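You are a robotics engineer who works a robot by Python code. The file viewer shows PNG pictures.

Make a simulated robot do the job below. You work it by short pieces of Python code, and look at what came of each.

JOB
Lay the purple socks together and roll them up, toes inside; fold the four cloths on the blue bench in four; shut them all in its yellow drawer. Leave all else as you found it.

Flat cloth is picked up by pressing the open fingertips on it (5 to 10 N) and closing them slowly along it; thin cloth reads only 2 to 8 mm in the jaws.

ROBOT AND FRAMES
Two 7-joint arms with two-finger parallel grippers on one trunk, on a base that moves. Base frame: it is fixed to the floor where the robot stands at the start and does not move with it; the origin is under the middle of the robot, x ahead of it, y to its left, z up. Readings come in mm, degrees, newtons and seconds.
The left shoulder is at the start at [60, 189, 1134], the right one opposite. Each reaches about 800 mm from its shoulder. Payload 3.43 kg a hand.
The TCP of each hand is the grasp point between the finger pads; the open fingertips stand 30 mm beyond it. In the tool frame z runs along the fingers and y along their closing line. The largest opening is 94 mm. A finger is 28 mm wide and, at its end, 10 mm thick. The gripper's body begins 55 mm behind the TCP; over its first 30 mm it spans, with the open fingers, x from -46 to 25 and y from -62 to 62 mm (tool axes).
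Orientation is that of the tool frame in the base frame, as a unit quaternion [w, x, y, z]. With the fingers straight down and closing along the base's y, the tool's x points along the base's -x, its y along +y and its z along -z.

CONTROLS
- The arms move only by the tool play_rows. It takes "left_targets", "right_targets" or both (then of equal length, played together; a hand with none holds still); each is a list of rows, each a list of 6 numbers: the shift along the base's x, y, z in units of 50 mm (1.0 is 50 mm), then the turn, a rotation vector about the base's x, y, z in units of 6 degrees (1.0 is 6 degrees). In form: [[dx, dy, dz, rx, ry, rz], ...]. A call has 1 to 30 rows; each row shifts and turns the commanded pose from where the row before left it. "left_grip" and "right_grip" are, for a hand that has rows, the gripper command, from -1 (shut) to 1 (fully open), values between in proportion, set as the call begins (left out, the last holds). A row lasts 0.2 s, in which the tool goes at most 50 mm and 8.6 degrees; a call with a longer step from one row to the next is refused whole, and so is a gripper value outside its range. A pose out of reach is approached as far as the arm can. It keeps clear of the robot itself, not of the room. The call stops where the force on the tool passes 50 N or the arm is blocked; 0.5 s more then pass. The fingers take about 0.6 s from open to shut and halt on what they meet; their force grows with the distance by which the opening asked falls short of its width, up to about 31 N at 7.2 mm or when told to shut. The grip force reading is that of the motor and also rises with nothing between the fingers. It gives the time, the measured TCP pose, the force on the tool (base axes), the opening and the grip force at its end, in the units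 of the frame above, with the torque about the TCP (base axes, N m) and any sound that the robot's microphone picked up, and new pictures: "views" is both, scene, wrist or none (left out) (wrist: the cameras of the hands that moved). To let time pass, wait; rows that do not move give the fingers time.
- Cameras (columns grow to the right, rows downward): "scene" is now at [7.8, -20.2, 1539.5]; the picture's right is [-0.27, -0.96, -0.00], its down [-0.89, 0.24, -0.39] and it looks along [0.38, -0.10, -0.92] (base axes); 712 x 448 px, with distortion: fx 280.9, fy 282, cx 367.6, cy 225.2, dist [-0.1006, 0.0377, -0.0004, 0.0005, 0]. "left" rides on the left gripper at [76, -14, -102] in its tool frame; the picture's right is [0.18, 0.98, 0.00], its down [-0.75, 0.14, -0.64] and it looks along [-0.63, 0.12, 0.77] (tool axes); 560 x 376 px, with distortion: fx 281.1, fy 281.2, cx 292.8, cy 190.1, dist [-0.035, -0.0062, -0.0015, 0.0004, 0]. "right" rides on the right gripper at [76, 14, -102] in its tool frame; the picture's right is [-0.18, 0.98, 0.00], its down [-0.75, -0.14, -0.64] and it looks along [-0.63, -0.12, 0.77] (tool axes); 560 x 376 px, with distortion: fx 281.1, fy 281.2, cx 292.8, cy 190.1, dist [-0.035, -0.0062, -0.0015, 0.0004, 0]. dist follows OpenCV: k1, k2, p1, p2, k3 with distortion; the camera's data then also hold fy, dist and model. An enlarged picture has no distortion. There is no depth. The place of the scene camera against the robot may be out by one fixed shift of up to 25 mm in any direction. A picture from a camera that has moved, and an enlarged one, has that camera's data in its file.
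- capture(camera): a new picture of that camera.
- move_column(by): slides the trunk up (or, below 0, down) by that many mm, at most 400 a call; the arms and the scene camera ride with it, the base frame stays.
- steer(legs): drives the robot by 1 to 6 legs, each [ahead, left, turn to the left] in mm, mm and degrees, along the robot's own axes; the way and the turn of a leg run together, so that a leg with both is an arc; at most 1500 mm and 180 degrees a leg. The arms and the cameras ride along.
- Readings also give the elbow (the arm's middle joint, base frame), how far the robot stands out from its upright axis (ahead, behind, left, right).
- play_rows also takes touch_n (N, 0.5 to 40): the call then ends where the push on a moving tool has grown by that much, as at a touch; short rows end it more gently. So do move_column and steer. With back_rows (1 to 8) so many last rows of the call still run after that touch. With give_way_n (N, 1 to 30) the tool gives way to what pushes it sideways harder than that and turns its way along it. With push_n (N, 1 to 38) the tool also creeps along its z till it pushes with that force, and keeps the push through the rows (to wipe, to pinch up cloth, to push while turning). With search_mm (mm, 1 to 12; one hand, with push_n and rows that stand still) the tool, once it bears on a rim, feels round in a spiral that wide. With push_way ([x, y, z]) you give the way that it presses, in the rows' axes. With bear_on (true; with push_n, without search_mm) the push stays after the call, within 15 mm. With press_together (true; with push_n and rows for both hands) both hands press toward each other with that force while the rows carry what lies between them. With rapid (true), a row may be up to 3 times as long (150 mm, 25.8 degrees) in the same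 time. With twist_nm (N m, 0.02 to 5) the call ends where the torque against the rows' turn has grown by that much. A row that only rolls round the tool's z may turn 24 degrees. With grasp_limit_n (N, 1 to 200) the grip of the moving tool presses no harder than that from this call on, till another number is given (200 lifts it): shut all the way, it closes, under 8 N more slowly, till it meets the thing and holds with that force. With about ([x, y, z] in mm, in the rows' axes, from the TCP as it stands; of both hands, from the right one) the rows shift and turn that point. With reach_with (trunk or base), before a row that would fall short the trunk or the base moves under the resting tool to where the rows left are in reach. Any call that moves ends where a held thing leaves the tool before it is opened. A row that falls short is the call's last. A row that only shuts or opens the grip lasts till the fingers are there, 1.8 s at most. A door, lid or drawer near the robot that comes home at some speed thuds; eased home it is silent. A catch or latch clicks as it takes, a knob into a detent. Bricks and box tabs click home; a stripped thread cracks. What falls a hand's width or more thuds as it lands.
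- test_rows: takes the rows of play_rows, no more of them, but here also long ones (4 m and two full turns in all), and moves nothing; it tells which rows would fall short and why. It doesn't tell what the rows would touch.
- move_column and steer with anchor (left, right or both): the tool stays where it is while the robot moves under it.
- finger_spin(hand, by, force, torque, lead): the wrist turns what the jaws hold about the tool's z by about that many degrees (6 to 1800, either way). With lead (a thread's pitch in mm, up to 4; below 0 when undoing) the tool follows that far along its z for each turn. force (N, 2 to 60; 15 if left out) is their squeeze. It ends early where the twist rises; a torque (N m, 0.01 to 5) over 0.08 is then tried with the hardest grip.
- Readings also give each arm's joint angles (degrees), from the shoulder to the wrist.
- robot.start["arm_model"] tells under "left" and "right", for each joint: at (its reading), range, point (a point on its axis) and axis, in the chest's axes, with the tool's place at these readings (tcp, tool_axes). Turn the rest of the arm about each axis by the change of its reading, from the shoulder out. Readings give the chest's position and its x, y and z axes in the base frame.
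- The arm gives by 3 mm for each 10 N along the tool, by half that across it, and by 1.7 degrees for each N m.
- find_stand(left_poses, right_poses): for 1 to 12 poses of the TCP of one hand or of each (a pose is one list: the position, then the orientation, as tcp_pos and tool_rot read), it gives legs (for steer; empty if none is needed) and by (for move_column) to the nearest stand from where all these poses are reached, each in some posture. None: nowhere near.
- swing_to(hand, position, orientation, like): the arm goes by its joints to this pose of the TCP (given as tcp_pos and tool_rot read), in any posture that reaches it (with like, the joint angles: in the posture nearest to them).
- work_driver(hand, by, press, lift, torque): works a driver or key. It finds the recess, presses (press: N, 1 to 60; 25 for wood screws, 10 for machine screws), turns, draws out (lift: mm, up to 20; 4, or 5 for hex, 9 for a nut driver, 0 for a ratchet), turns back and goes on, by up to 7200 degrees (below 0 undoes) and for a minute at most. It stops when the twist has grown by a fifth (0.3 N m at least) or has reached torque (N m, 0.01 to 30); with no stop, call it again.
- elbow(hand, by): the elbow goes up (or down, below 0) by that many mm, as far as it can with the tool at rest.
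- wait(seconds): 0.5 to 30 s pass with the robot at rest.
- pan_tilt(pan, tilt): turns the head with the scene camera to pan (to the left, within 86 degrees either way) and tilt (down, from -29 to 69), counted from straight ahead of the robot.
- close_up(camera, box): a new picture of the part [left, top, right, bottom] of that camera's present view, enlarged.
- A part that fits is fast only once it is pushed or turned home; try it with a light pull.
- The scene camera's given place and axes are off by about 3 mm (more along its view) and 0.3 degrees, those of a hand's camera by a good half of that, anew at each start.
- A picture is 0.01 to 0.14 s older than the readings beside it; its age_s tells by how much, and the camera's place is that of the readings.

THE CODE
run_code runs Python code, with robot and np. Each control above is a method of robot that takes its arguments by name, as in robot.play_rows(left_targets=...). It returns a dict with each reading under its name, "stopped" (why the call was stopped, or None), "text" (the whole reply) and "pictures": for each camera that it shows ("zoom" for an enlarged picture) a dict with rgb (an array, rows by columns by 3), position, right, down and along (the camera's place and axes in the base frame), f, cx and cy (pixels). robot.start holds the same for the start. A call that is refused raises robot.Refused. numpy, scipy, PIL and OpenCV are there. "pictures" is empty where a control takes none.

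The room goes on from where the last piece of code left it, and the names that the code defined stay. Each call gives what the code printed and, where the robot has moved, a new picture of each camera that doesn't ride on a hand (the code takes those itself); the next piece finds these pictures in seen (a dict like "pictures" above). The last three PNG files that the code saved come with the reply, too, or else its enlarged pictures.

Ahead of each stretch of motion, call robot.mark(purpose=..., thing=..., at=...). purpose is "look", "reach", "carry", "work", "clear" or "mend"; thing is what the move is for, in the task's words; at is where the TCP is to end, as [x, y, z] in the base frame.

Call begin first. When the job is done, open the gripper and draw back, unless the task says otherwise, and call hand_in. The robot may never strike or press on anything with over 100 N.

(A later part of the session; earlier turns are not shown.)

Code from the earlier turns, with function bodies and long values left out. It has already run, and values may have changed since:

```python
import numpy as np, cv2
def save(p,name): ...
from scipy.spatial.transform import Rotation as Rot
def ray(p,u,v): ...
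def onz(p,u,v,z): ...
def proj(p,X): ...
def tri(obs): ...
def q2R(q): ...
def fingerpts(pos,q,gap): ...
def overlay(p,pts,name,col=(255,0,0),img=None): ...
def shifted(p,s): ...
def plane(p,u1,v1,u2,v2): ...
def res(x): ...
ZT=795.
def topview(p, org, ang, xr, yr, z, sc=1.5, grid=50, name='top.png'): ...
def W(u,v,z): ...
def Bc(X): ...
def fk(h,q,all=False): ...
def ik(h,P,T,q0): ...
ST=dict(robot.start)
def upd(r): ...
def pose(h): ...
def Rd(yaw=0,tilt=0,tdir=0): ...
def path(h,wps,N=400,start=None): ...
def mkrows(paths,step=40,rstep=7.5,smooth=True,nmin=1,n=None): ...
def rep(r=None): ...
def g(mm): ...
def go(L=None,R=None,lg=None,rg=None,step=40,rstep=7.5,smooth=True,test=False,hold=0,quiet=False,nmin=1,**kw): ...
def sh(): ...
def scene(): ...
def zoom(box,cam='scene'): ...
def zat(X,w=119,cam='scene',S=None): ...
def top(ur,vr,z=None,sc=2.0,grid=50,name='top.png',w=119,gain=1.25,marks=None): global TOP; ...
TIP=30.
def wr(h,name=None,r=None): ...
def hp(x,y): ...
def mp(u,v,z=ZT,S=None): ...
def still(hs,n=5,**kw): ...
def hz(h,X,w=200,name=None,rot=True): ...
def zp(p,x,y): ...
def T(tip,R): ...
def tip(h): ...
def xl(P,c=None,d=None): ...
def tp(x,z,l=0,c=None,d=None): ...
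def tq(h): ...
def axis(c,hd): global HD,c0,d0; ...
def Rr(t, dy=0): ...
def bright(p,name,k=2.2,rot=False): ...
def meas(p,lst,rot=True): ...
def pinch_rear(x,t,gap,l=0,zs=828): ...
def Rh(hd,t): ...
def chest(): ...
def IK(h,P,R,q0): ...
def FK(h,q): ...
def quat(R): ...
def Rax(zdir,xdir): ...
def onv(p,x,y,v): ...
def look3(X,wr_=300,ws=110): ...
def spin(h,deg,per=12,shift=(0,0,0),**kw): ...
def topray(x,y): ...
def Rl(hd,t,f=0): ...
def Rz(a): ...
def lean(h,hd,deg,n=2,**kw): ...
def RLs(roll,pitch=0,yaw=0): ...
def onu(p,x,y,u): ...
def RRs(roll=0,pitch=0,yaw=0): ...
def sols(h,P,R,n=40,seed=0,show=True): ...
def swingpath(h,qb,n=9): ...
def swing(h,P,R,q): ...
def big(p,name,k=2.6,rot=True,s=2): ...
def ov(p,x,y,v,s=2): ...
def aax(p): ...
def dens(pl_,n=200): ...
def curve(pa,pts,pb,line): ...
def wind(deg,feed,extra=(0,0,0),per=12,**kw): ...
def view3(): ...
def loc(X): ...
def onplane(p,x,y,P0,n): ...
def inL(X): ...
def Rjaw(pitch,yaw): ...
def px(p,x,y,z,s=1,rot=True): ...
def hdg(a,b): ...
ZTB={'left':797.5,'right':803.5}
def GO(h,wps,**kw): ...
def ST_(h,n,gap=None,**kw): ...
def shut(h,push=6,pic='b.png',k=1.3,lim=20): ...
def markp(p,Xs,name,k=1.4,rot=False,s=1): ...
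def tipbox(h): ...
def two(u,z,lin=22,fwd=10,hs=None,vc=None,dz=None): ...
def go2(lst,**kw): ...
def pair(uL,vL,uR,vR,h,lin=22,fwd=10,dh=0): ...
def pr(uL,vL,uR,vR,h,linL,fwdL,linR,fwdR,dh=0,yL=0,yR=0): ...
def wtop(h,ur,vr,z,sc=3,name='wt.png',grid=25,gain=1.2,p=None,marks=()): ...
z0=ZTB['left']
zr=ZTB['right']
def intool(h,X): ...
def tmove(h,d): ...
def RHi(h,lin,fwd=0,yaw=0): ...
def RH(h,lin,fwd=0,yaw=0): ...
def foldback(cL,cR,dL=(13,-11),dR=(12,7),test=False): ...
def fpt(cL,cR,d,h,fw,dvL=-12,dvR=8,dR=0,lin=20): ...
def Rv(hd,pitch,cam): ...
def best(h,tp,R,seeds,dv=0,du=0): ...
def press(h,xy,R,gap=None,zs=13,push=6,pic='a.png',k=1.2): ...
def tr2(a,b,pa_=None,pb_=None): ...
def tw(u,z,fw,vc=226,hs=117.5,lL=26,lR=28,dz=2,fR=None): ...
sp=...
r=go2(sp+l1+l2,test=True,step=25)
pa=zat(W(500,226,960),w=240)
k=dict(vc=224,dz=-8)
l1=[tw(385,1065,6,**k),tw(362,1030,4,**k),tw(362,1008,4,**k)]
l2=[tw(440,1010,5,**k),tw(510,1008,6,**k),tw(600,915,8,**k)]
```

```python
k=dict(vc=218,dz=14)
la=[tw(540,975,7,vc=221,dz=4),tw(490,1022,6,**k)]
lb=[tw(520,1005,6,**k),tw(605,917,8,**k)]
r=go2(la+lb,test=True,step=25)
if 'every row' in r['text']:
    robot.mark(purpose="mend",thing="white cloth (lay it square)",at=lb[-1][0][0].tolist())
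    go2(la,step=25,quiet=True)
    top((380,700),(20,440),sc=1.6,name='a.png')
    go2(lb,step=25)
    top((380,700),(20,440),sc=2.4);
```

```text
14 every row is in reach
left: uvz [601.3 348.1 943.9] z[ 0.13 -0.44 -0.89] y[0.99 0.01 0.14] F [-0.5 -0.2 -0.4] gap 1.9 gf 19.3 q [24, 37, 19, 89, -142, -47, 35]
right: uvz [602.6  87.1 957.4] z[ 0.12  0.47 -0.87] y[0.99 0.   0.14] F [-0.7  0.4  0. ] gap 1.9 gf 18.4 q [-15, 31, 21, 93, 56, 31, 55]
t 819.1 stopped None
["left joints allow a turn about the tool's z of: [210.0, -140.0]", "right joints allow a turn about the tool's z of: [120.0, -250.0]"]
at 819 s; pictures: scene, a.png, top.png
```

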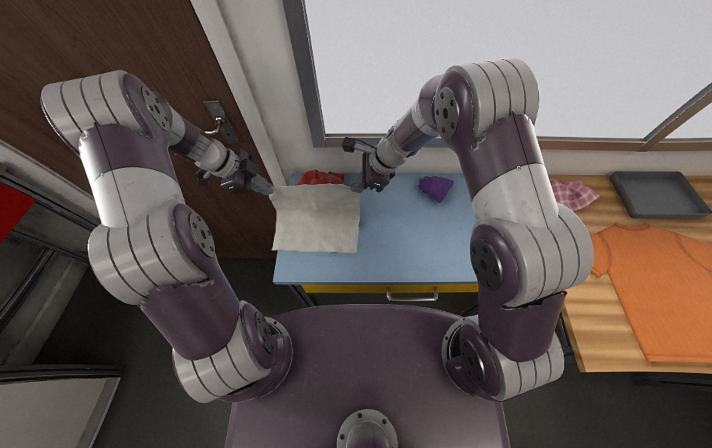

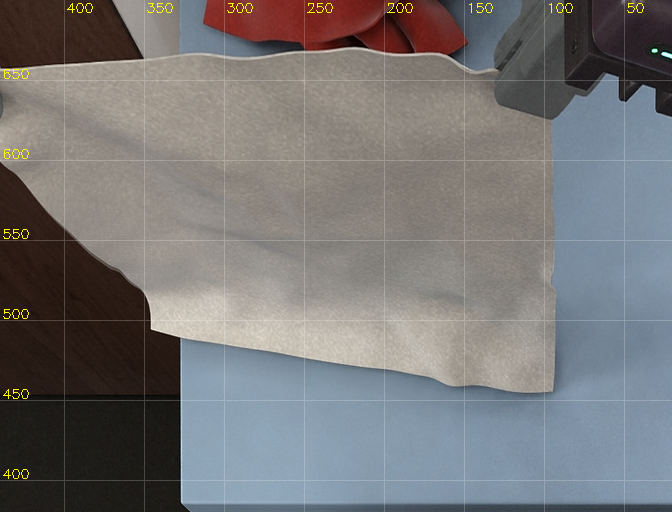

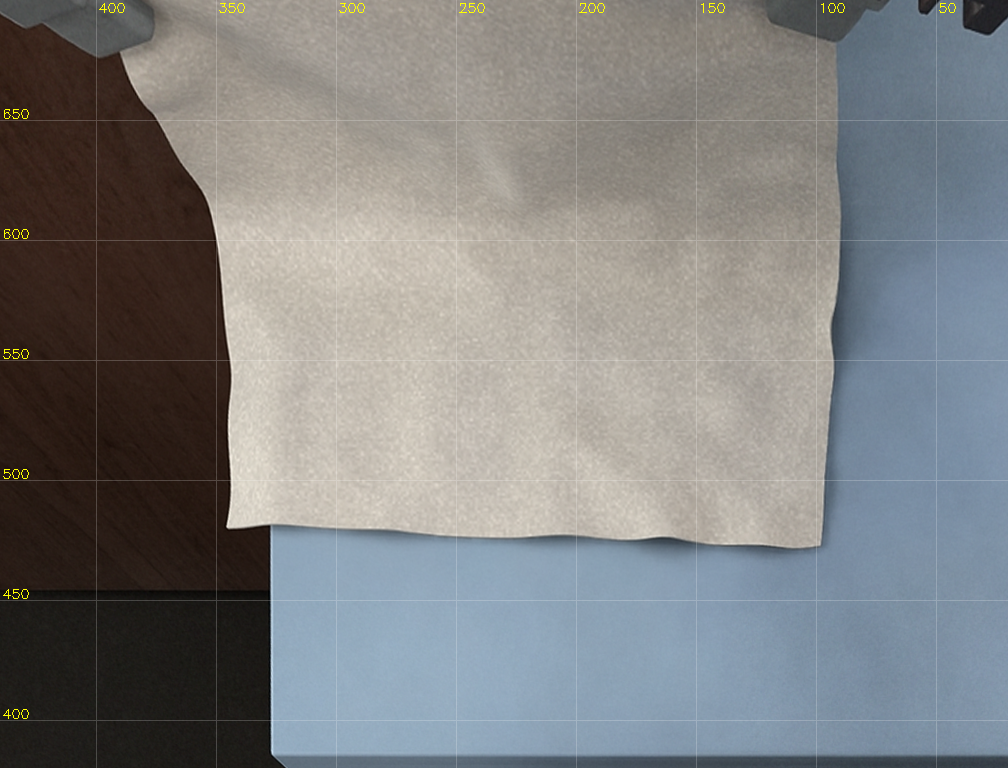

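```python
cL=(482,350);cR=(472,98)
kk=dict(dvL=-11,dvR=6)
l=[fpt(cL,cR,98,96,12,dR=2,lin=24,**kk),fpt(cL,cR,63,62,16,dR=2,lin=22,**kk),fpt(cL,cR,16,16,22,dR=0,lin=20,**kk)]
r=go2(l,test=True,step=25)
if 'every row' in r['text']:
    robot.mark(purpose="work",thing="white cloth (first fold)",at=l[-1][0][0].tolist())
    go2(l,step=25)
    top((400,680),(20,440),sc=2.4)
    for h in('left','right'): bright(zat(W(*tip(h)),w=340,cam=h),h+'.png',1.0,True)
```

```text
7 every row is in reach
left: uvz [487.6 349.3 840.2] z[ 0.33 -0.36 -0.87] y[ 0.93 -0.04  0.37] F [-0.3 -0.6 -0.2] gap 1.9 gf 18.8 q [34, 23, 52, 98, -92, -29, -37]
right: uvz [477.   93.6 845.9] z[ 0.37  0.33 -0.87] y[ 0.93 -0.04  0.38] F [-0.6  1.2  0.1] gap 1.9 gf 18.8 q [-33, -7, 92, 75, 157, 11, -35]
t 821.1 stopped None
["left joints allow a turn about the tool's z of: [160.0, -230.0]", "right joints allow a turn about the tool's z of: [210.0, -140.0]"]
at 821 s; pictures: scene, top.png, left.png, right.png
```

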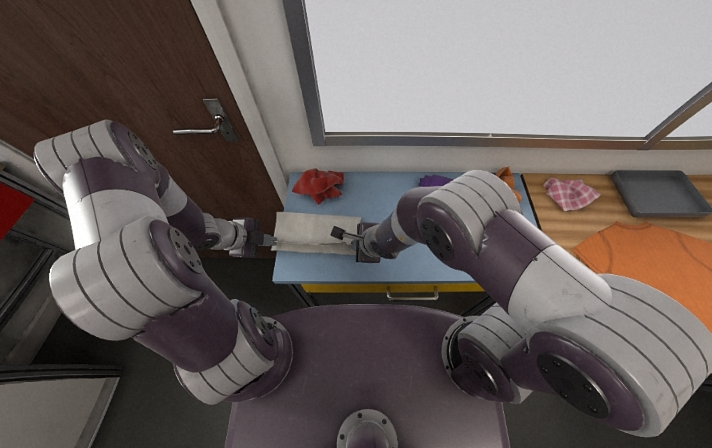

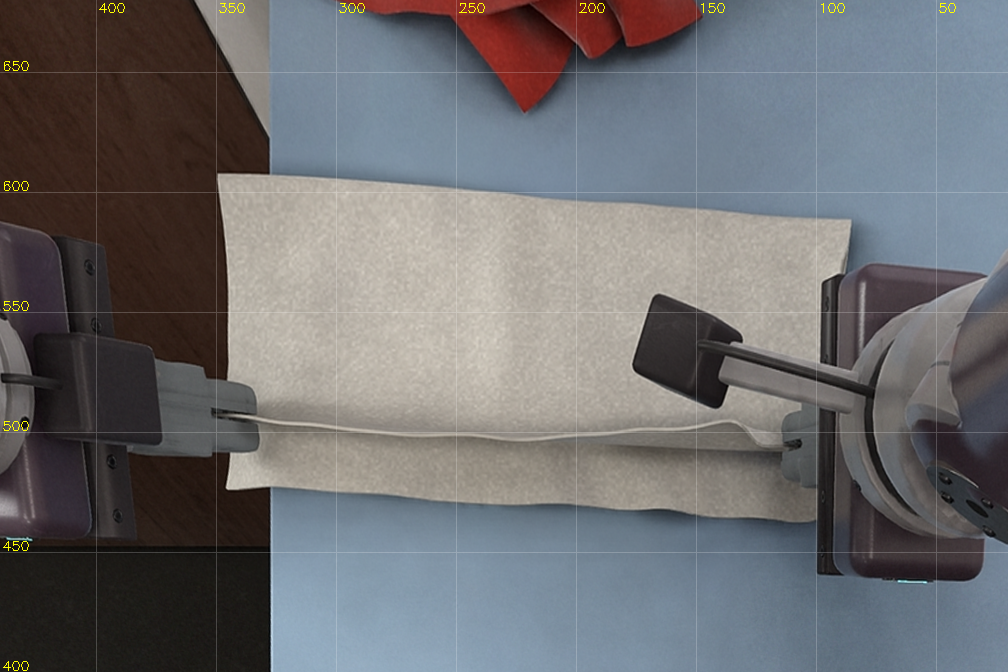

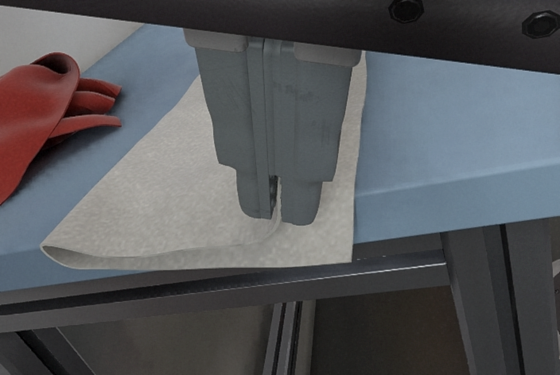

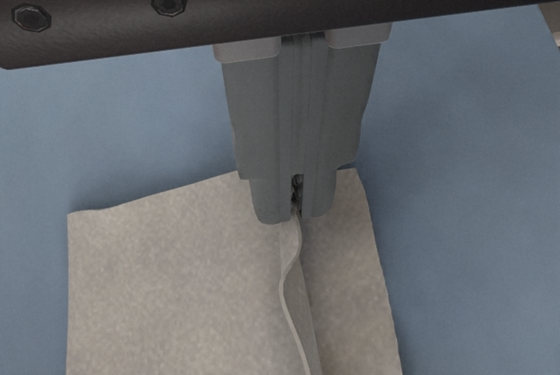

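```python
robot.mark(purpose="clear",thing="white cloth",at=W(480,370,z0+85).tolist())
go2([fpt(cL,cR,9,15,24,dR=1,**kk)],step=8,quiet=True)
go2([fpt(cL,cR,6,19,24,dR=1,**kk)],lg=26,rg=26,step=2.5,quiet=True)
go2([fpt(cL,cR,-4,28,22,dvL=-5,dvR=0),fpt(cL,cR,-6,62,16,dvL=20,dvR=-22)],step=20)
top((400,680),(20,440),sc=2.4);bright(zat(W(540,340,800),w=400,cam='left'),'left.png',1.1,True)
```

```text
left: uvz [468.2 381.2 886.3] z[ 0.25 -0.35 -0.9 ] y[ 0.96 -0.04  0.28] F [-0.4 -0.3 -0.6] gap 25.8 gf 0.1 q [39, 24, 36, 110, -115, -28, -16]
right: uvz [457.4  66.7 893.2] z[ 0.28  0.33 -0.9 ] y[ 0.96 -0.04  0.28] F [-0.6  0.4 -0.3] gap 25.8 gf 0.1 q [-28, -2, 66, 102, 136, 14, -18]
t 825.2 stopped None
["left joints allow a turn about the tool's z of: [180.0, -200.0]", "right joints allow a turn about the tool's z of: [210.0, -200.0]"]
at 825 s; pictures: scene, top.png, left.png
```

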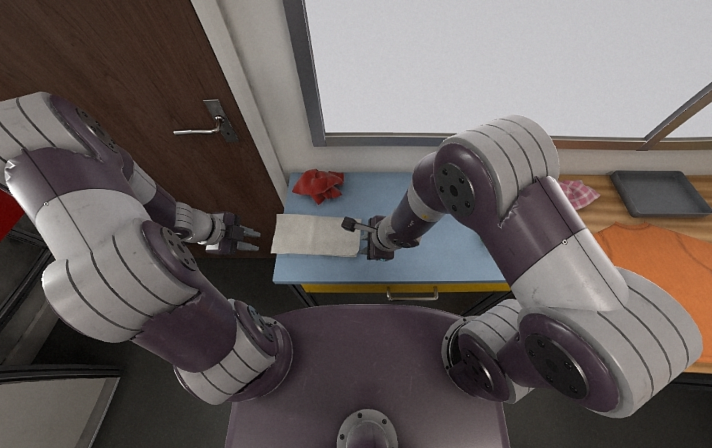

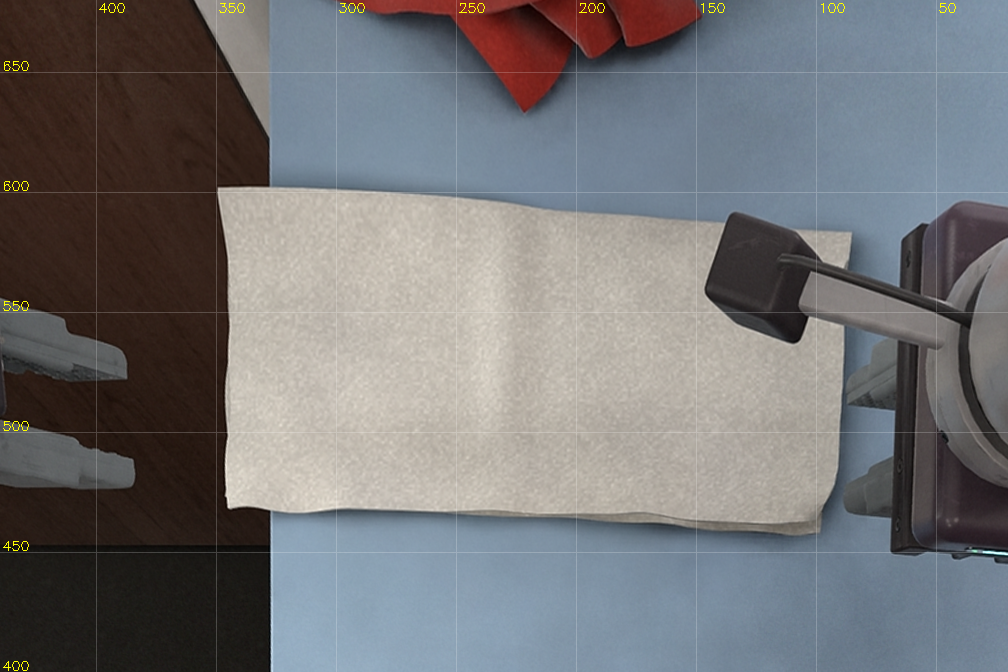

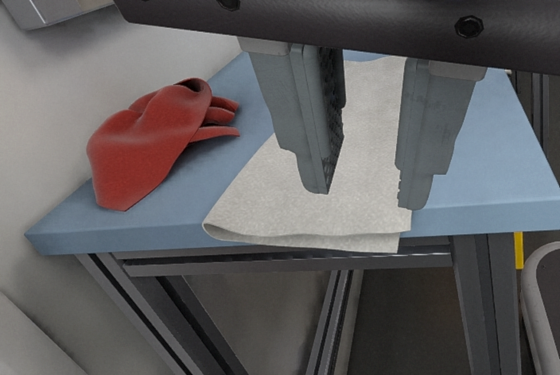

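```python
Rg=Rv(268,20,1)
Lw=[T((505,395,z0+45),Rot.from_rotvec((Rg*pose('left')[1].inv()).as_rotvec()*0.55)*pose('left')[1]),T((533,375,z0+14),Rg)]
r=go(L=Lw,test=True)
print(best('left',(533,375,z0+14),Rg,[ST['left_joint angles']]))
Rp=Rh(245,0);tg=T((535,-405,zr+105),Rp)
for q in sols('right',*tg,n=25): swingpath('right',q,7)
```

```text
13 every row is in reach
[([43, 85, 11, 50, -138, -95, -67], 20, 0.0)]
   [39, 44, 6, 89, 0, 41, -14] margin 14.0
[456.  67. 894.] [ 0.28  0.33 -0.9 ] cam [ 424.  105. 1011.] elb [ 313.  -45. 1334.] wr [ 4.000e+02 -1.000e+00  1.079e+03]
[521.  47. 917.] [ 0.32  0.4  -0.86] cam [ 467.   76. 1029.] elb [ 343.  -67. 1340.] wr [ 456.  -34. 1094.]
[571.   1. 933.] [ 0.32  0.42 -0.85] cam [ 502.   22. 1037.] elb [ 369.  -97. 1342.] wr [ 505.  -85. 1106.]
[602. -71. 940.] [ 0.3   0.4  -0.87] cam [ 523.  -54. 1038.] elb [ 387. -136. 1342.] wr [ 541. -152. 1118.]
[ 609. -166.  940.] [ 0.24  0.32 -0.92] cam [ 527. -149. 1035.] elb [ 396. -181. 1339.] wr [ 560. -231. 1128.]
[ 588. -280.  937.] [ 0.14  0.18 -0.97] cam [ 509. -259. 1034.] elb [ 393. -229. 1333.] wr [ 559. -318. 1136.]
[ 535. -405.  939.] [ 0. -0. -1.] cam [ 466. -373. 1041.] elb [ 377. -276. 1325.] wr [ 535. -405. 1143.]
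at 825 s; pictures: scene
```

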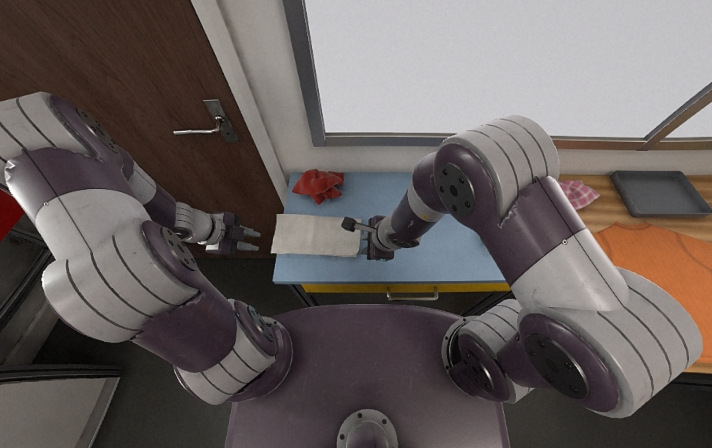

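```python
robot.mark(purpose="reach",thing="white cloth (overhanging end)",at=Lw[-1][0].tolist())
go(L=Lw,lg=40,quiet=True)
robot.mark(purpose="reach",thing="green cloth",at=tg[0].tolist())
swing('right',*tg,[39,44,6,89,0,41,-14])
pl=zat(W(533,345,797),w=300,cam='left');big(pl,'c.png',1.2,True,2)
pa=zat(W(533,345,797),w=110);big(pa,'a.png',1.2,False,2)
pb=zat(W(520,-385,815),w=330,cam='right');big(pb,'b.png',1.3,True,2)
```

```text
left: uvz [534.7 401.8 822.2] z[-0.03 -0.94 -0.34] y[-0.01 -0.34  0.94] F [-0.4 -0.  -0.5] gap 39.9 gf 0.0 q [43, 83, 16, 46, -138, -95, -66]
right: uvz [ 535.6 -404.3  938.5] z[-0. -0. -1.] y[ 0.42  0.91 -0.  ] F [ 0.4  0.3 -0.7] gap 25.8 gf 0.0 q [39, 36, 21, 80, 0, 42, -14]
t 831.9 stopped None
at 832 s; pictures: scene, c.png, a.png, b.png
```

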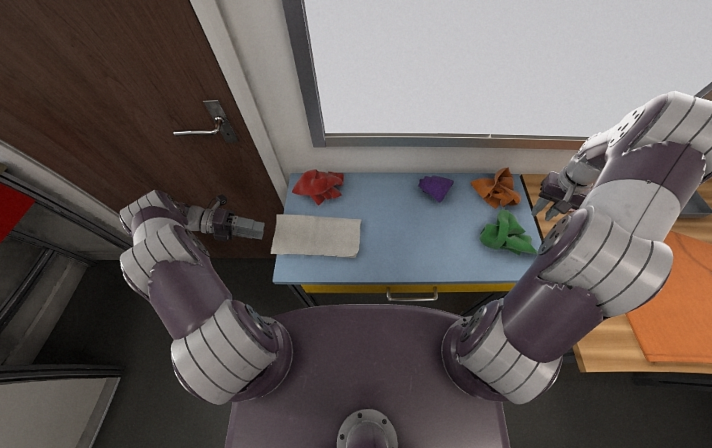

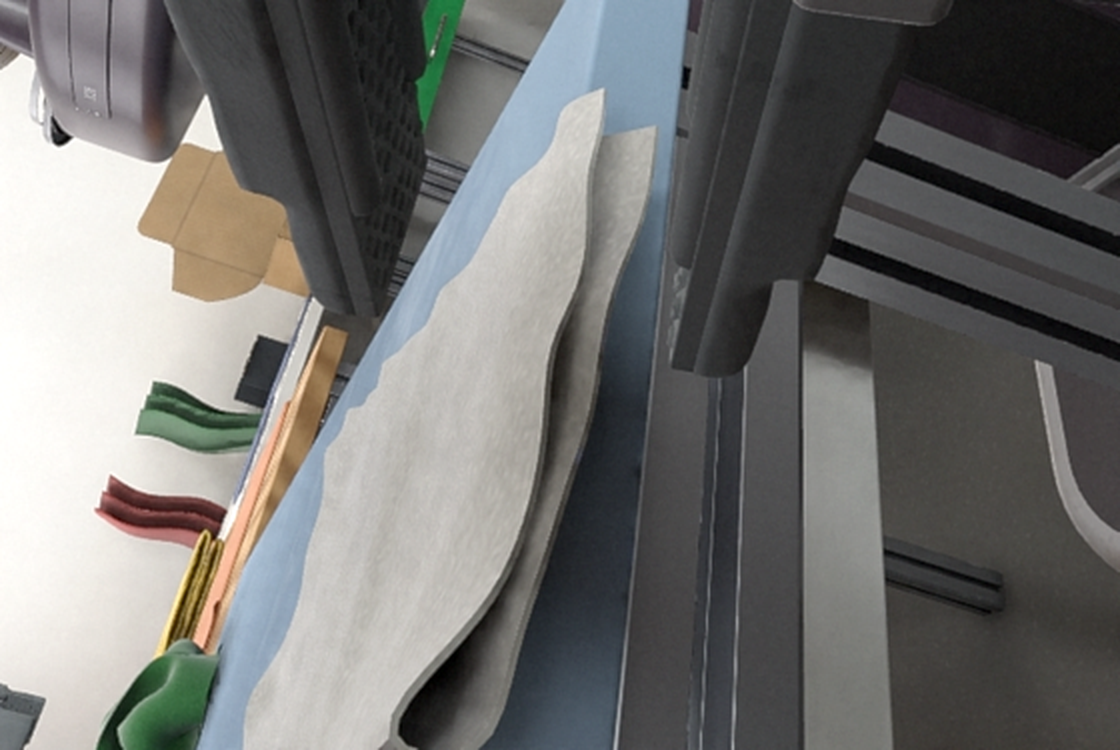

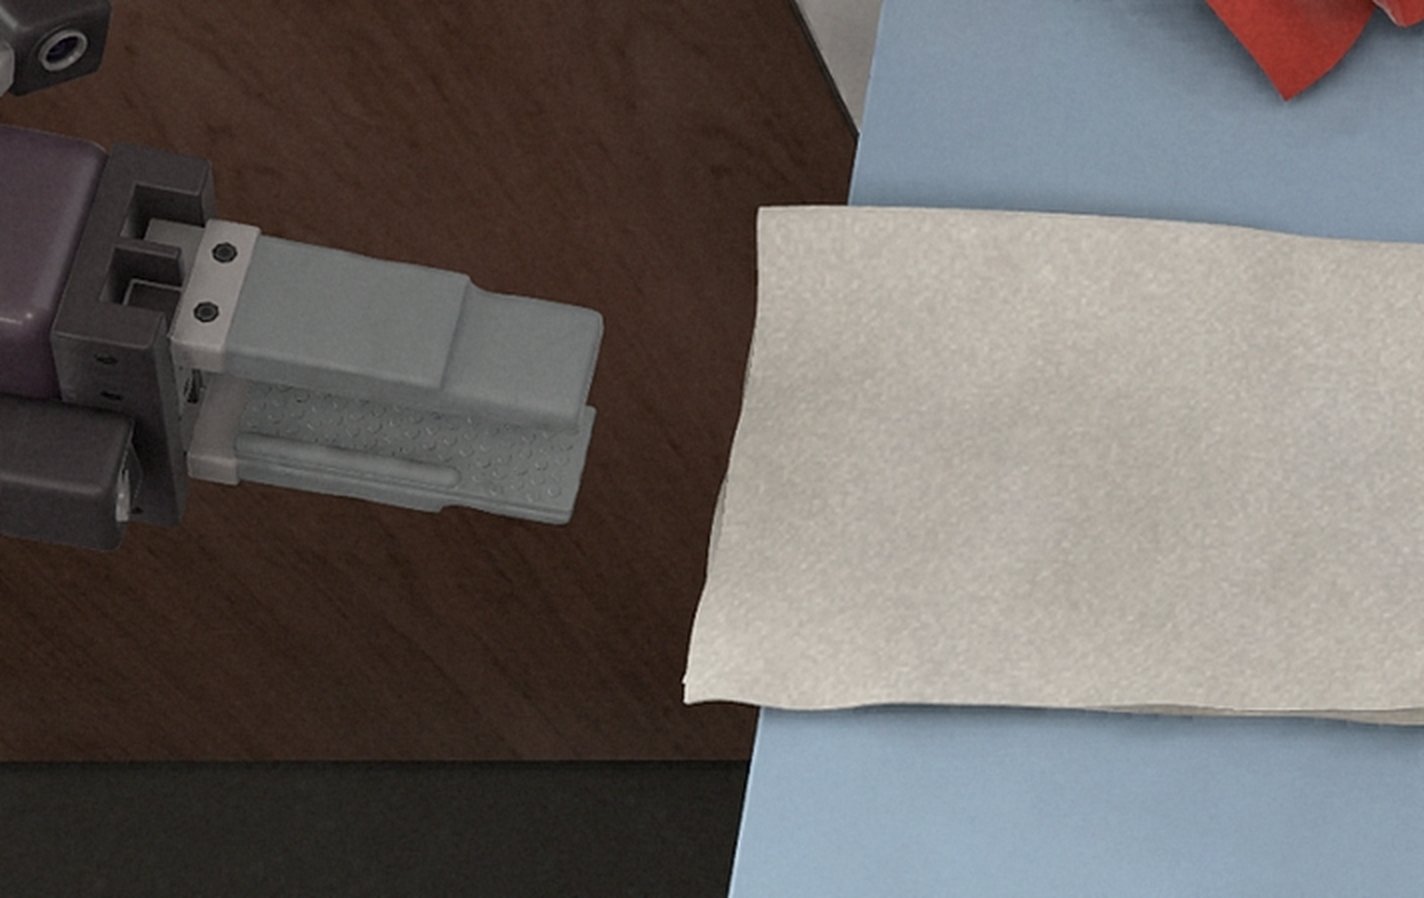

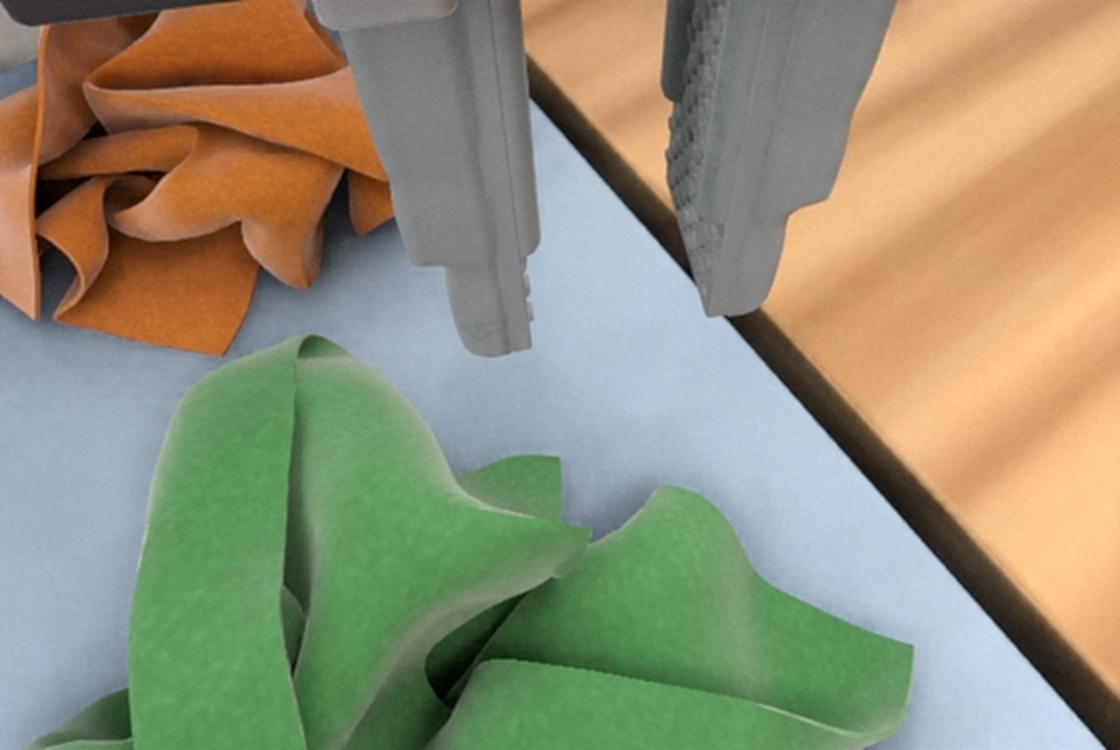

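```python
print('top near corner',tr2((686,703),(604,90),pa,pl),'other',tr2((684,683),(604,90),pa,pl),'bottom',tr2((686,703),(655,126),pa,pl))
for X_,e in curve(pa,[(x/2,y/2) for x,y in [(708,570),(727,480),(745,400)]],pl,[zp(pl,x/2,y/2) for x,y in [(655,126),(640,220),(612,300),(598,400),(570,490),(540,580),(515,670)]]): print('bottom edge',Bc(X_).round(1),e)
for X_,e in curve(pa,[(x/2,y/2) for x,y in [(712,570),(729,480),(748,400)]],pl,[zp(pl,x/2,y/2) for x,y in [(604,90),(592,190),(580,280),(553,350),(545,450),(520,550),(470,630)]]): print('top edge',Bc(X_).round(1),e)
for X_,e in curve(pa,[(x/2,y/2) for x,y in [(752,750),(757,720)]],pl,[zp(pl,x/2,y/2) for x,y in [(603,0),(589,88),(560,260)]]): print('bench edge',Bc(X_).round(1),e)
print('lower pad front corner, scene ray at told z',Bc(onz(pa,570/2,523/2,812-18.8)).round(1),'tip',tip('left').round(1))
pg=zat(W(520,-380,815),w=85);big(pg,'a.png',1.3,False,2)
pb=robot.capture(camera='right')['pictures']['right'];big(pb,'b.png',1.3,True,2)
```

```text
top near corner (array([467.3, 343.6, 796.8]), [0.4, 0.4]) other (array([470.9, 345.4, 797.7]), [0.9, 0.9]) bottom (array([473.5, 347.2, 785.2]), [1.6, 1.6])
bottom edge [505.3 348.  787.5] [0.0, 0.0]
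bottom edge [528.2 346.7 789.5] [0.0, 0.0]
bottom edge [549.2 345.4 791. ] [0.1, 0.1]
top edge [501.1 344.1 795.8] [0.1, 0.1]
top edge [524.3 343.5 796.9] [0.0, 0.0]
top edge [546.1 342.8 796.2] [0.1, 0.1]
bench edge [455.9 327.4 795.7] [0.0, 0.0]
bench edge [463.3 327.4 795.6] [0.0, 0.0]
lower pad front corner, scene ray at told z [514.9 380.5 793.2] tip [533.7 373.7 812. ]
at 832 s; pictures: a.png, b.png
```

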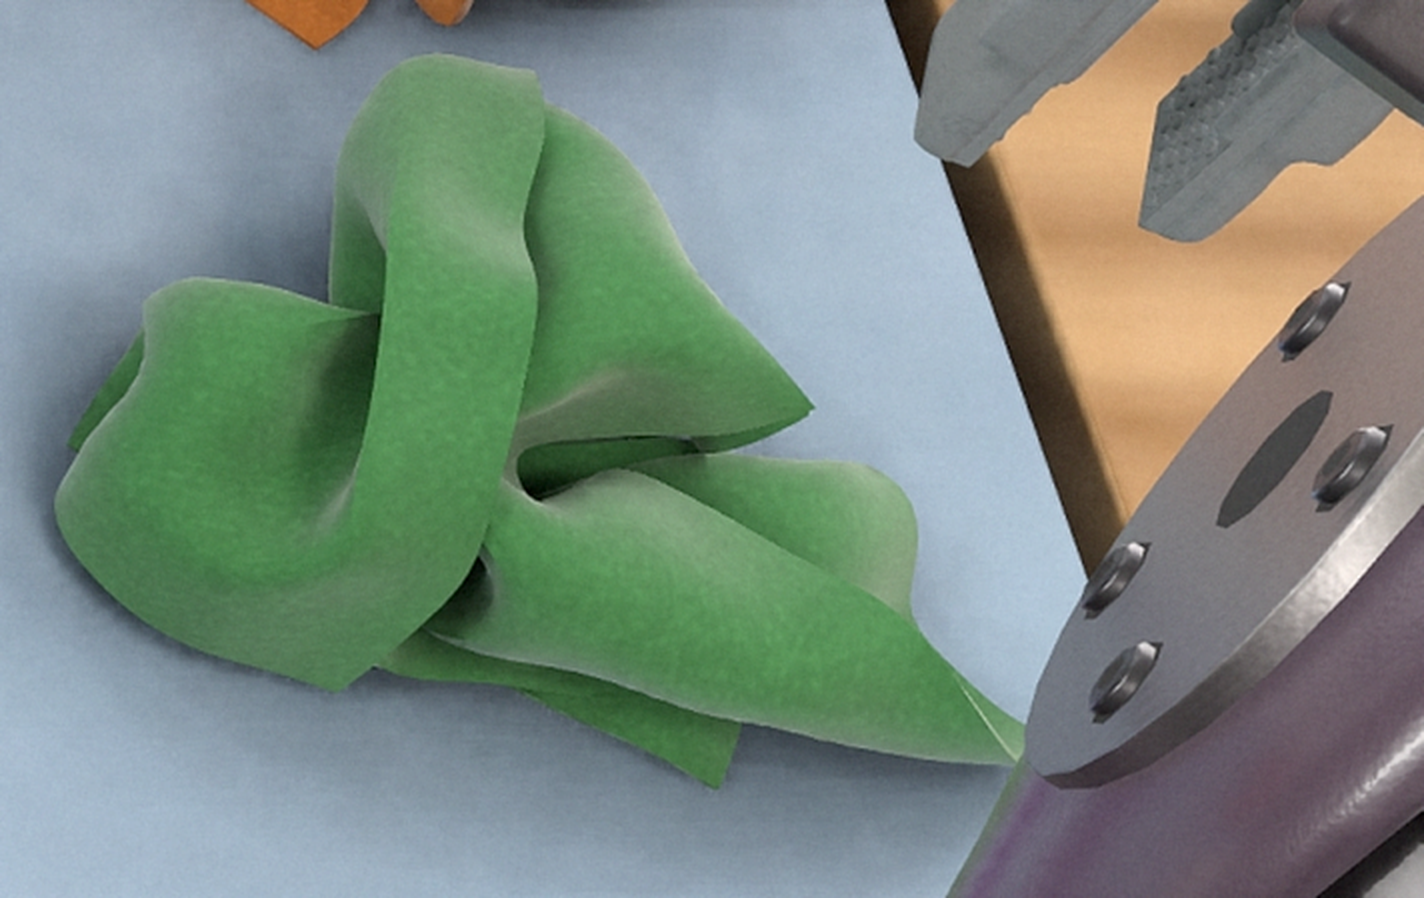

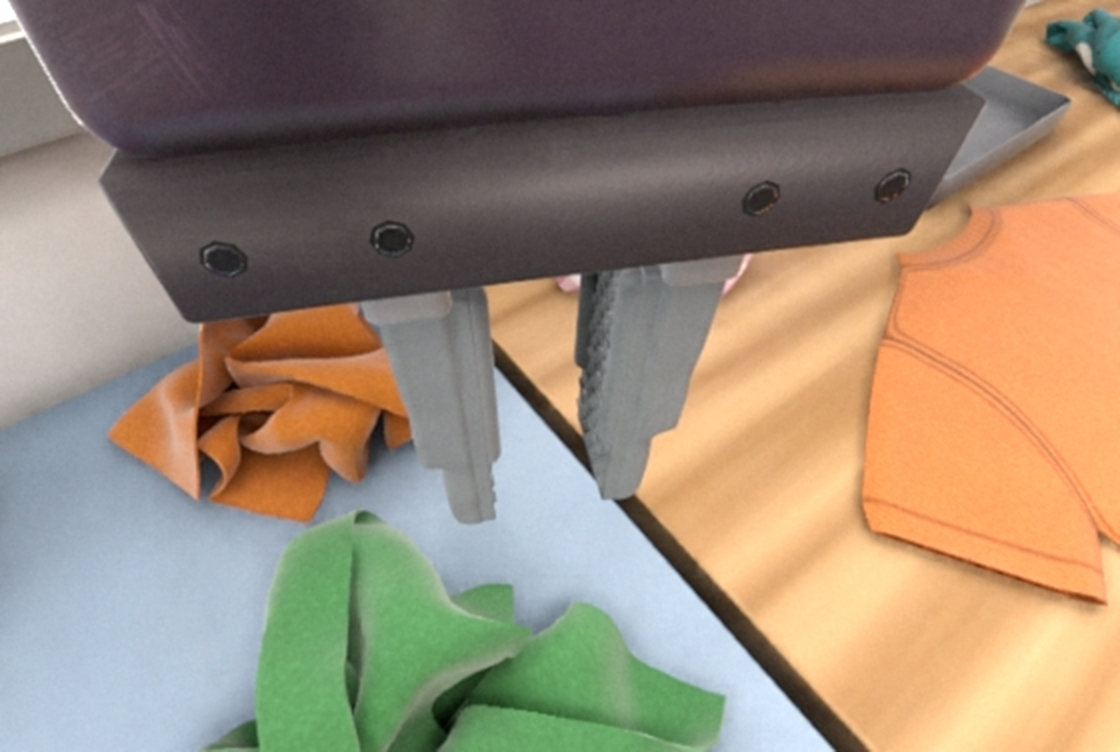

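```python
robot.mark(purpose="reach",thing="white cloth (overhanging end)",at=T((533,330.5,798),Rg)[0].tolist())
GO('left',[T((533,360,801),Rg),T((533,330.5,798),Rg)],step=14,quiet=True)
big(zat(W(533,340,797),w=260,cam='left'),'a.png',1.2,True,1)
ST_('left',4,gap=0,grasp_limit_n=20)
big(zat(W(533,340,797),w=260,cam='left'),'c.png',1.2,True,1)
print('A',tr2((813,408),(513,585),pg,pb),'B',tr2((813,408),(533,632),pg,pb))
cam0=W(*(Bc(np.array(pg['position']))+[10,-131,0]));X0=W(467,-441,ZT);d0=(X0-cam0)/np.linalg.norm(X0-cam0)
o,d=ray(pb,*zp(pb,724/2,696/2));A=np.c_[d0,-d];s=np.linalg.lstsq(A,o-cam0,rcond=None)[0];print('right corner',Bc(cam0+s[0]*d0).round(1),Bc(o+s[1]*d).round(1),ZT)
big(zat(W(470,-425,810),w=200,cam='right'),'b.png',1.3,True,2)
```

```text
left: uvz [533.8 359.6 810.2] z[-0.03 -0.94 -0.34] y[-0.01 -0.34  0.94] F [-0.1 -0.3  3.9] gap 3.0 gf 19.6 q [39, 80, 21, 52, -135, -89, -70]
right: uvz [ 535.3 -404.9  938.2] z[-0. -0. -1.] y[ 0.42  0.91 -0.  ] F [ 0.1  0.3 -0.9] gap 25.8 gf 0.1 q [39, 36, 21, 80, 0, 42, -14]
t 836.0 stopped None
["left joints allow a turn about the tool's z of: [100.0, -240.0]"]
A (array([ 532.4, -400.3,  817.9]), [6.1, 6.1]) B (array([ 515.9, -390.7,  836. ]), [0.7, 0.7])
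right corner [ 462.9 -436.1  804.6] [ 461.5 -440.   806. ] 795.0
at 836 s; pictures: scene, a.png, c.png, b.png
```

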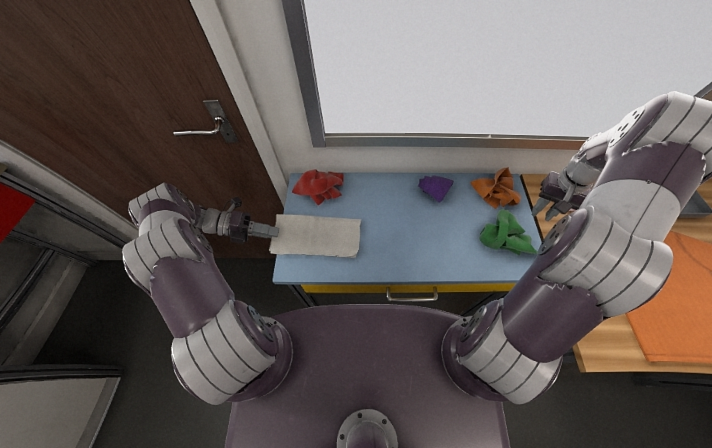

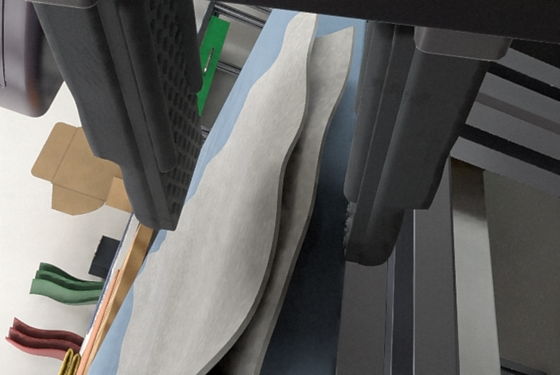

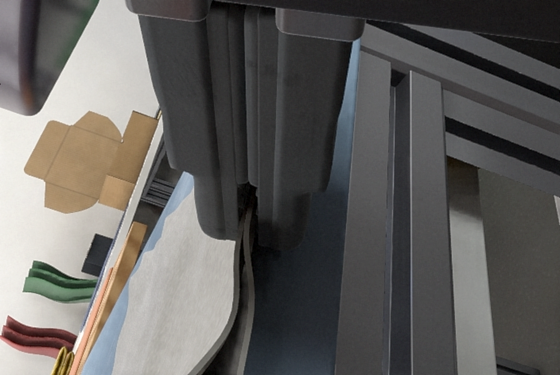

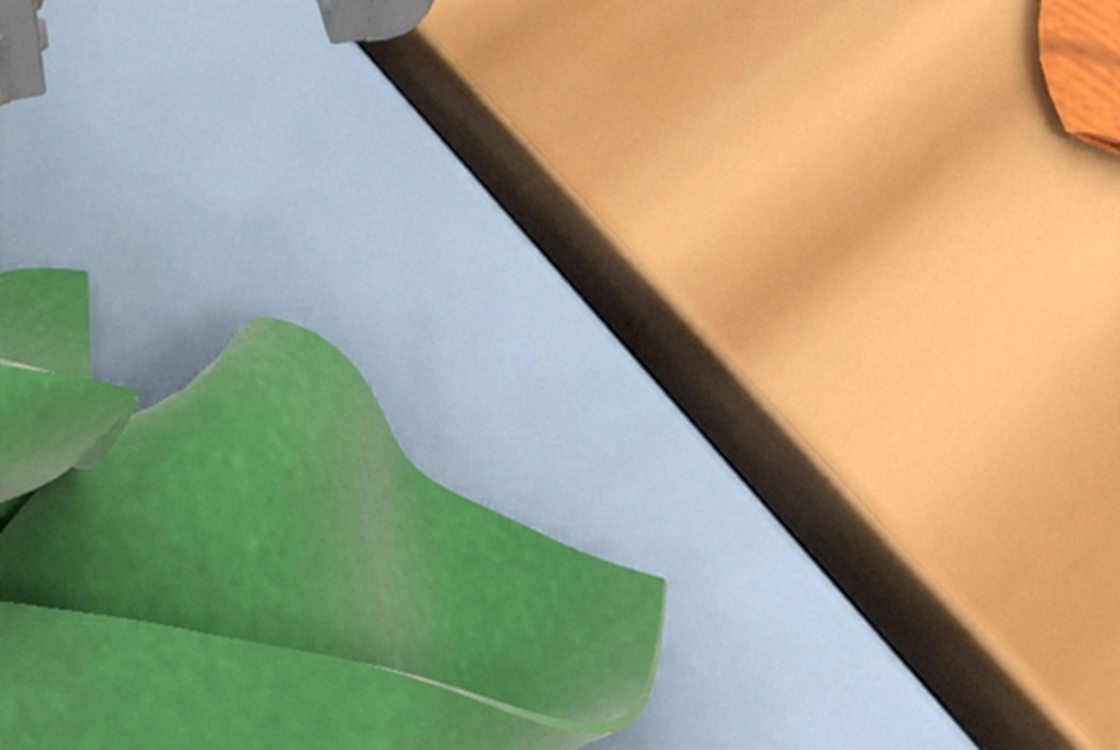

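```python
pz=zat(W(470,-420,810),w=240,cam='right')
wtop('right',(425,545),(-480,-350),804.5,sc=7,p=pz,grid=10,gain=1.3);
print(px(pb,724,696,804.5,2).round(1))
```

```text
[ 461.5 -440.5  804.5]
at 836 s; pictures: wt.png
```

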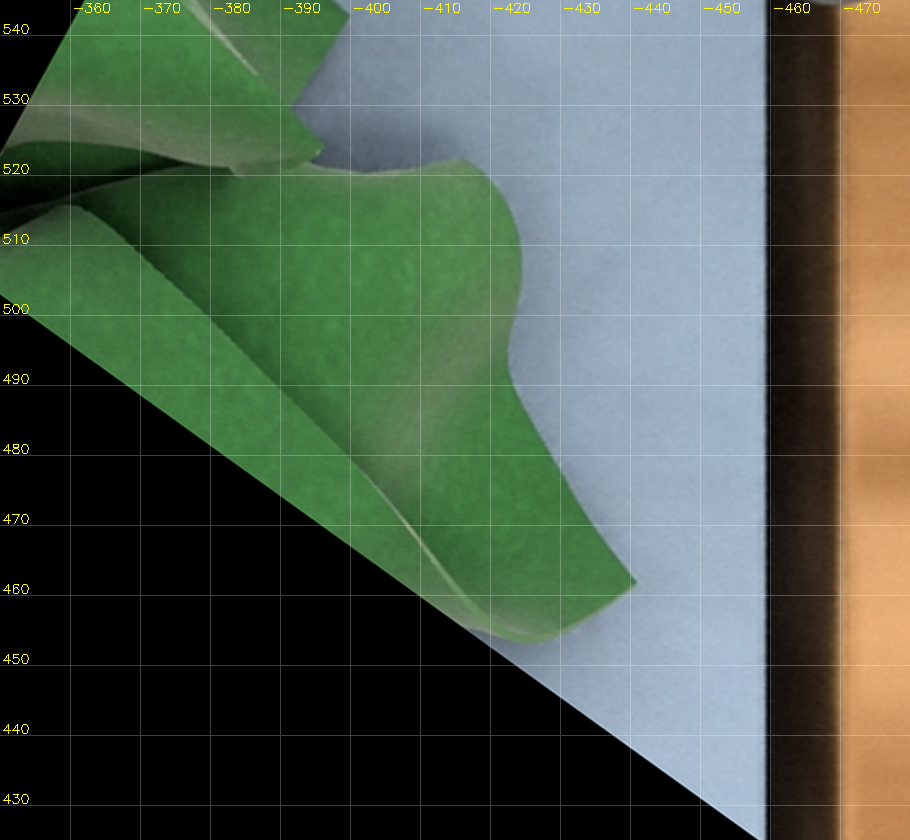

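```python
TQ0={}
def tare(h): TQ0[h]=(np.array(ST[h+'_ft_torque']),np.array(ST[h+'_contact_force']))
def tq(h):
    R=pose(h)[1].as_matrix();t0,f0=TQ0.get(h,(0,0))
    t=R.T@(np.array(ST[h+'_ft_torque'])-t0);f=R.T@(np.array(ST[h+'_contact_force'])-f0)
    if abs(f[2])>1: y=(t[0]*1000+TIP*f[1])/f[2];x=(TIP*f[0]-t[1]*1000)/f[2]
    else: x=y=np.nan
    print(h,'tool F',f.round(1),'T',t.round(3),'load at x %.0f y %.0f'%(x,y));return x,y
def press(h,xy,R,gap=None,zs=13,push=6,pic='a.png',k=1.2,via=()):
    "from the hover pose down to the bench, and press"
    z0=ZTB[h]
    GO(h,list(via)+[T((xy[0],xy[1],z0+zs),R)],gap=gap,step=22,quiet=True);tare(h)
    GO(h,[T((xy[0],xy[1],z0-5),R)],step=5,touch_n=2.5,quiet=True)
    ST_(h,2,push_n=push,quiet=True);o=tq(h);print('tip',tip(h).round(1))
    if pic: bright(zat(W(*tip(h)),w=240,cam=h),pic,k,True)
    return o
Rp=Rh(235,2.5)
robot.mark(purpose="reach",thing="green cloth (corner)",at=T((467,-439.5,zr),Rp)[0].tolist())
GO('right',[T((475,-436,zr+70),Rh(238,2)),T((467,-439.5,zr+32),Rp)],step=30)
pz=zat(W(467,-430,805),w=240,cam='right');wtop('right',(425,520),(-480,-380),804.5,sc=7,p=pz,grid=10,gain=1.3,marks=[tip('right')]);big(pz,'b.png',1.3,True,1)
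```

```text
left: uvz [534.1 359.5 810.2] z[-0.03 -0.94 -0.34] y[-0.01 -0.34  0.94] F [-0.7 -0.1  4.2] gap 3.0 gf 19.3 q [39, 80, 21, 52, -135, -89, -70]
right: uvz [ 465.8 -440.   865.4] z[ 0.02  0.04 -1.  ] y[0.57 0.82 0.04] F [ 0.2  0.2 -0.4] gap 25.8 gf 0.1 q [50, 41, 27, 81, 4, 32, -18]
t 837.4 stopped None
["right joints allow a turn about the tool's z of: [190.0, -150.0]"]
at 837 s; pictures: scene, wt.png, b.png
```

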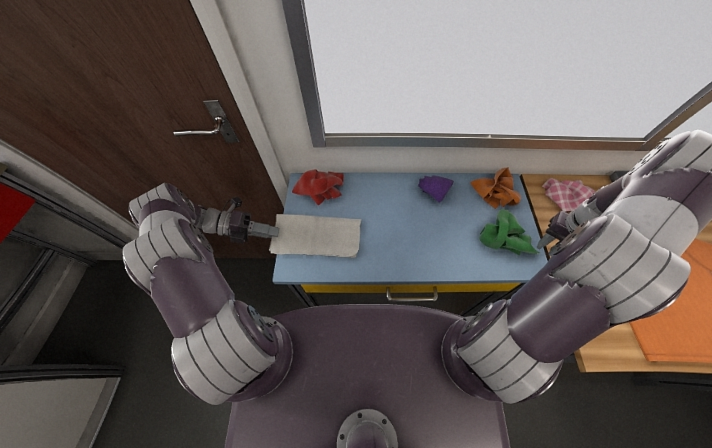

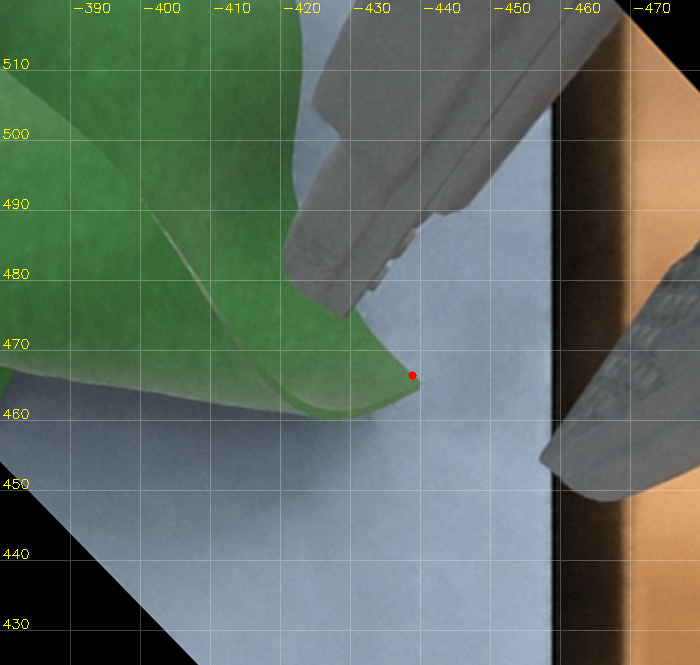

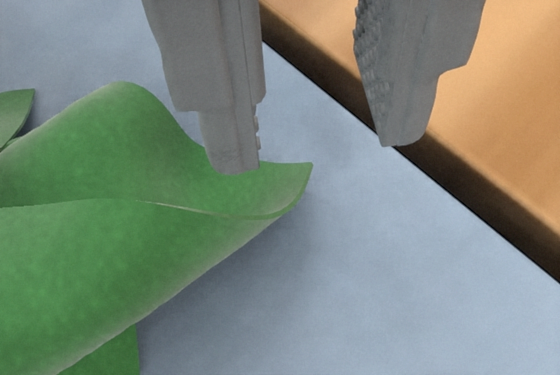

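```python
tare('right')
GO('right',[T((467,-438,zr+12),Rp)],step=20,quiet=True)
GO('right',[T((467,-438,zr-5),Rp)],step=5,touch_n=2.5,quiet=True)
ST_('right',2,push_n=6,quiet=True);tq('right');print(tip('right').round(1))
bright(zat(W(*tip('right')),w=240,cam='right'),'a.png',1.2,True)
```

```text
right tool F [ 2.7  0.  -6.7] T [0.091 0.06  0.042] load at x -3 y -14
[ 467.  -437.8  805. ]
at 840 s; pictures: scene, a.png
```

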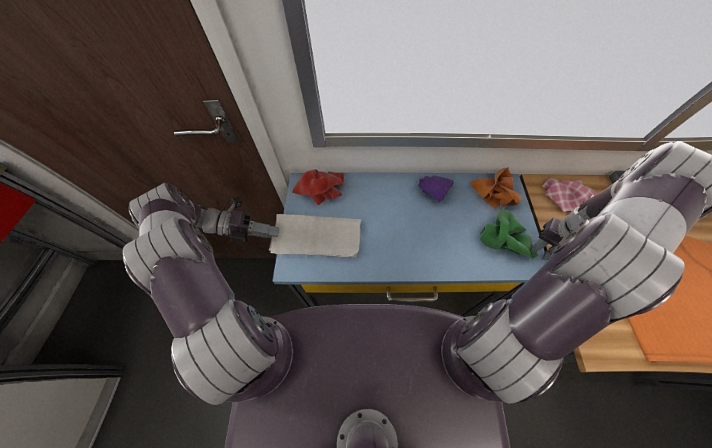

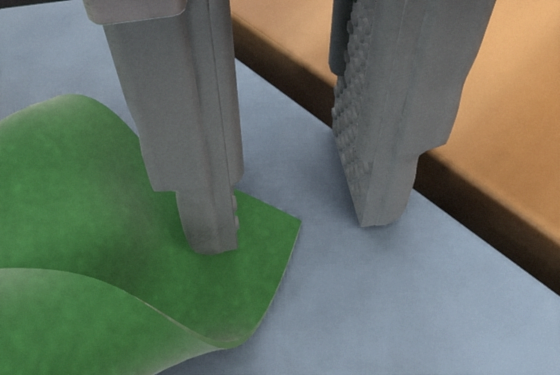

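```python
shut('right',push=7,k=1.2)
Rw=[T((470,-436,zr+60),Rh(235,0)),T((530,-420,zr+230),Rd(-50,14,330)),T((590,-400,1187),Rd(-75,30,335))]
print(best('right',(590,-400,1187),Rd(-75,30,335),[ST['right_joint angles']]))
r=go(R=Rw,test=True)
```

```text
gap 1.5 19.2
right tool F [ 0.   1.5 -8. ] T [-0.007  0.116  0.005] load at x 14 y -5
[([38, 10, 11, 85, 9, 45, 33], 9, 0.0)]
10 every row is in reach
at 842 s; pictures: scene, b.png
```

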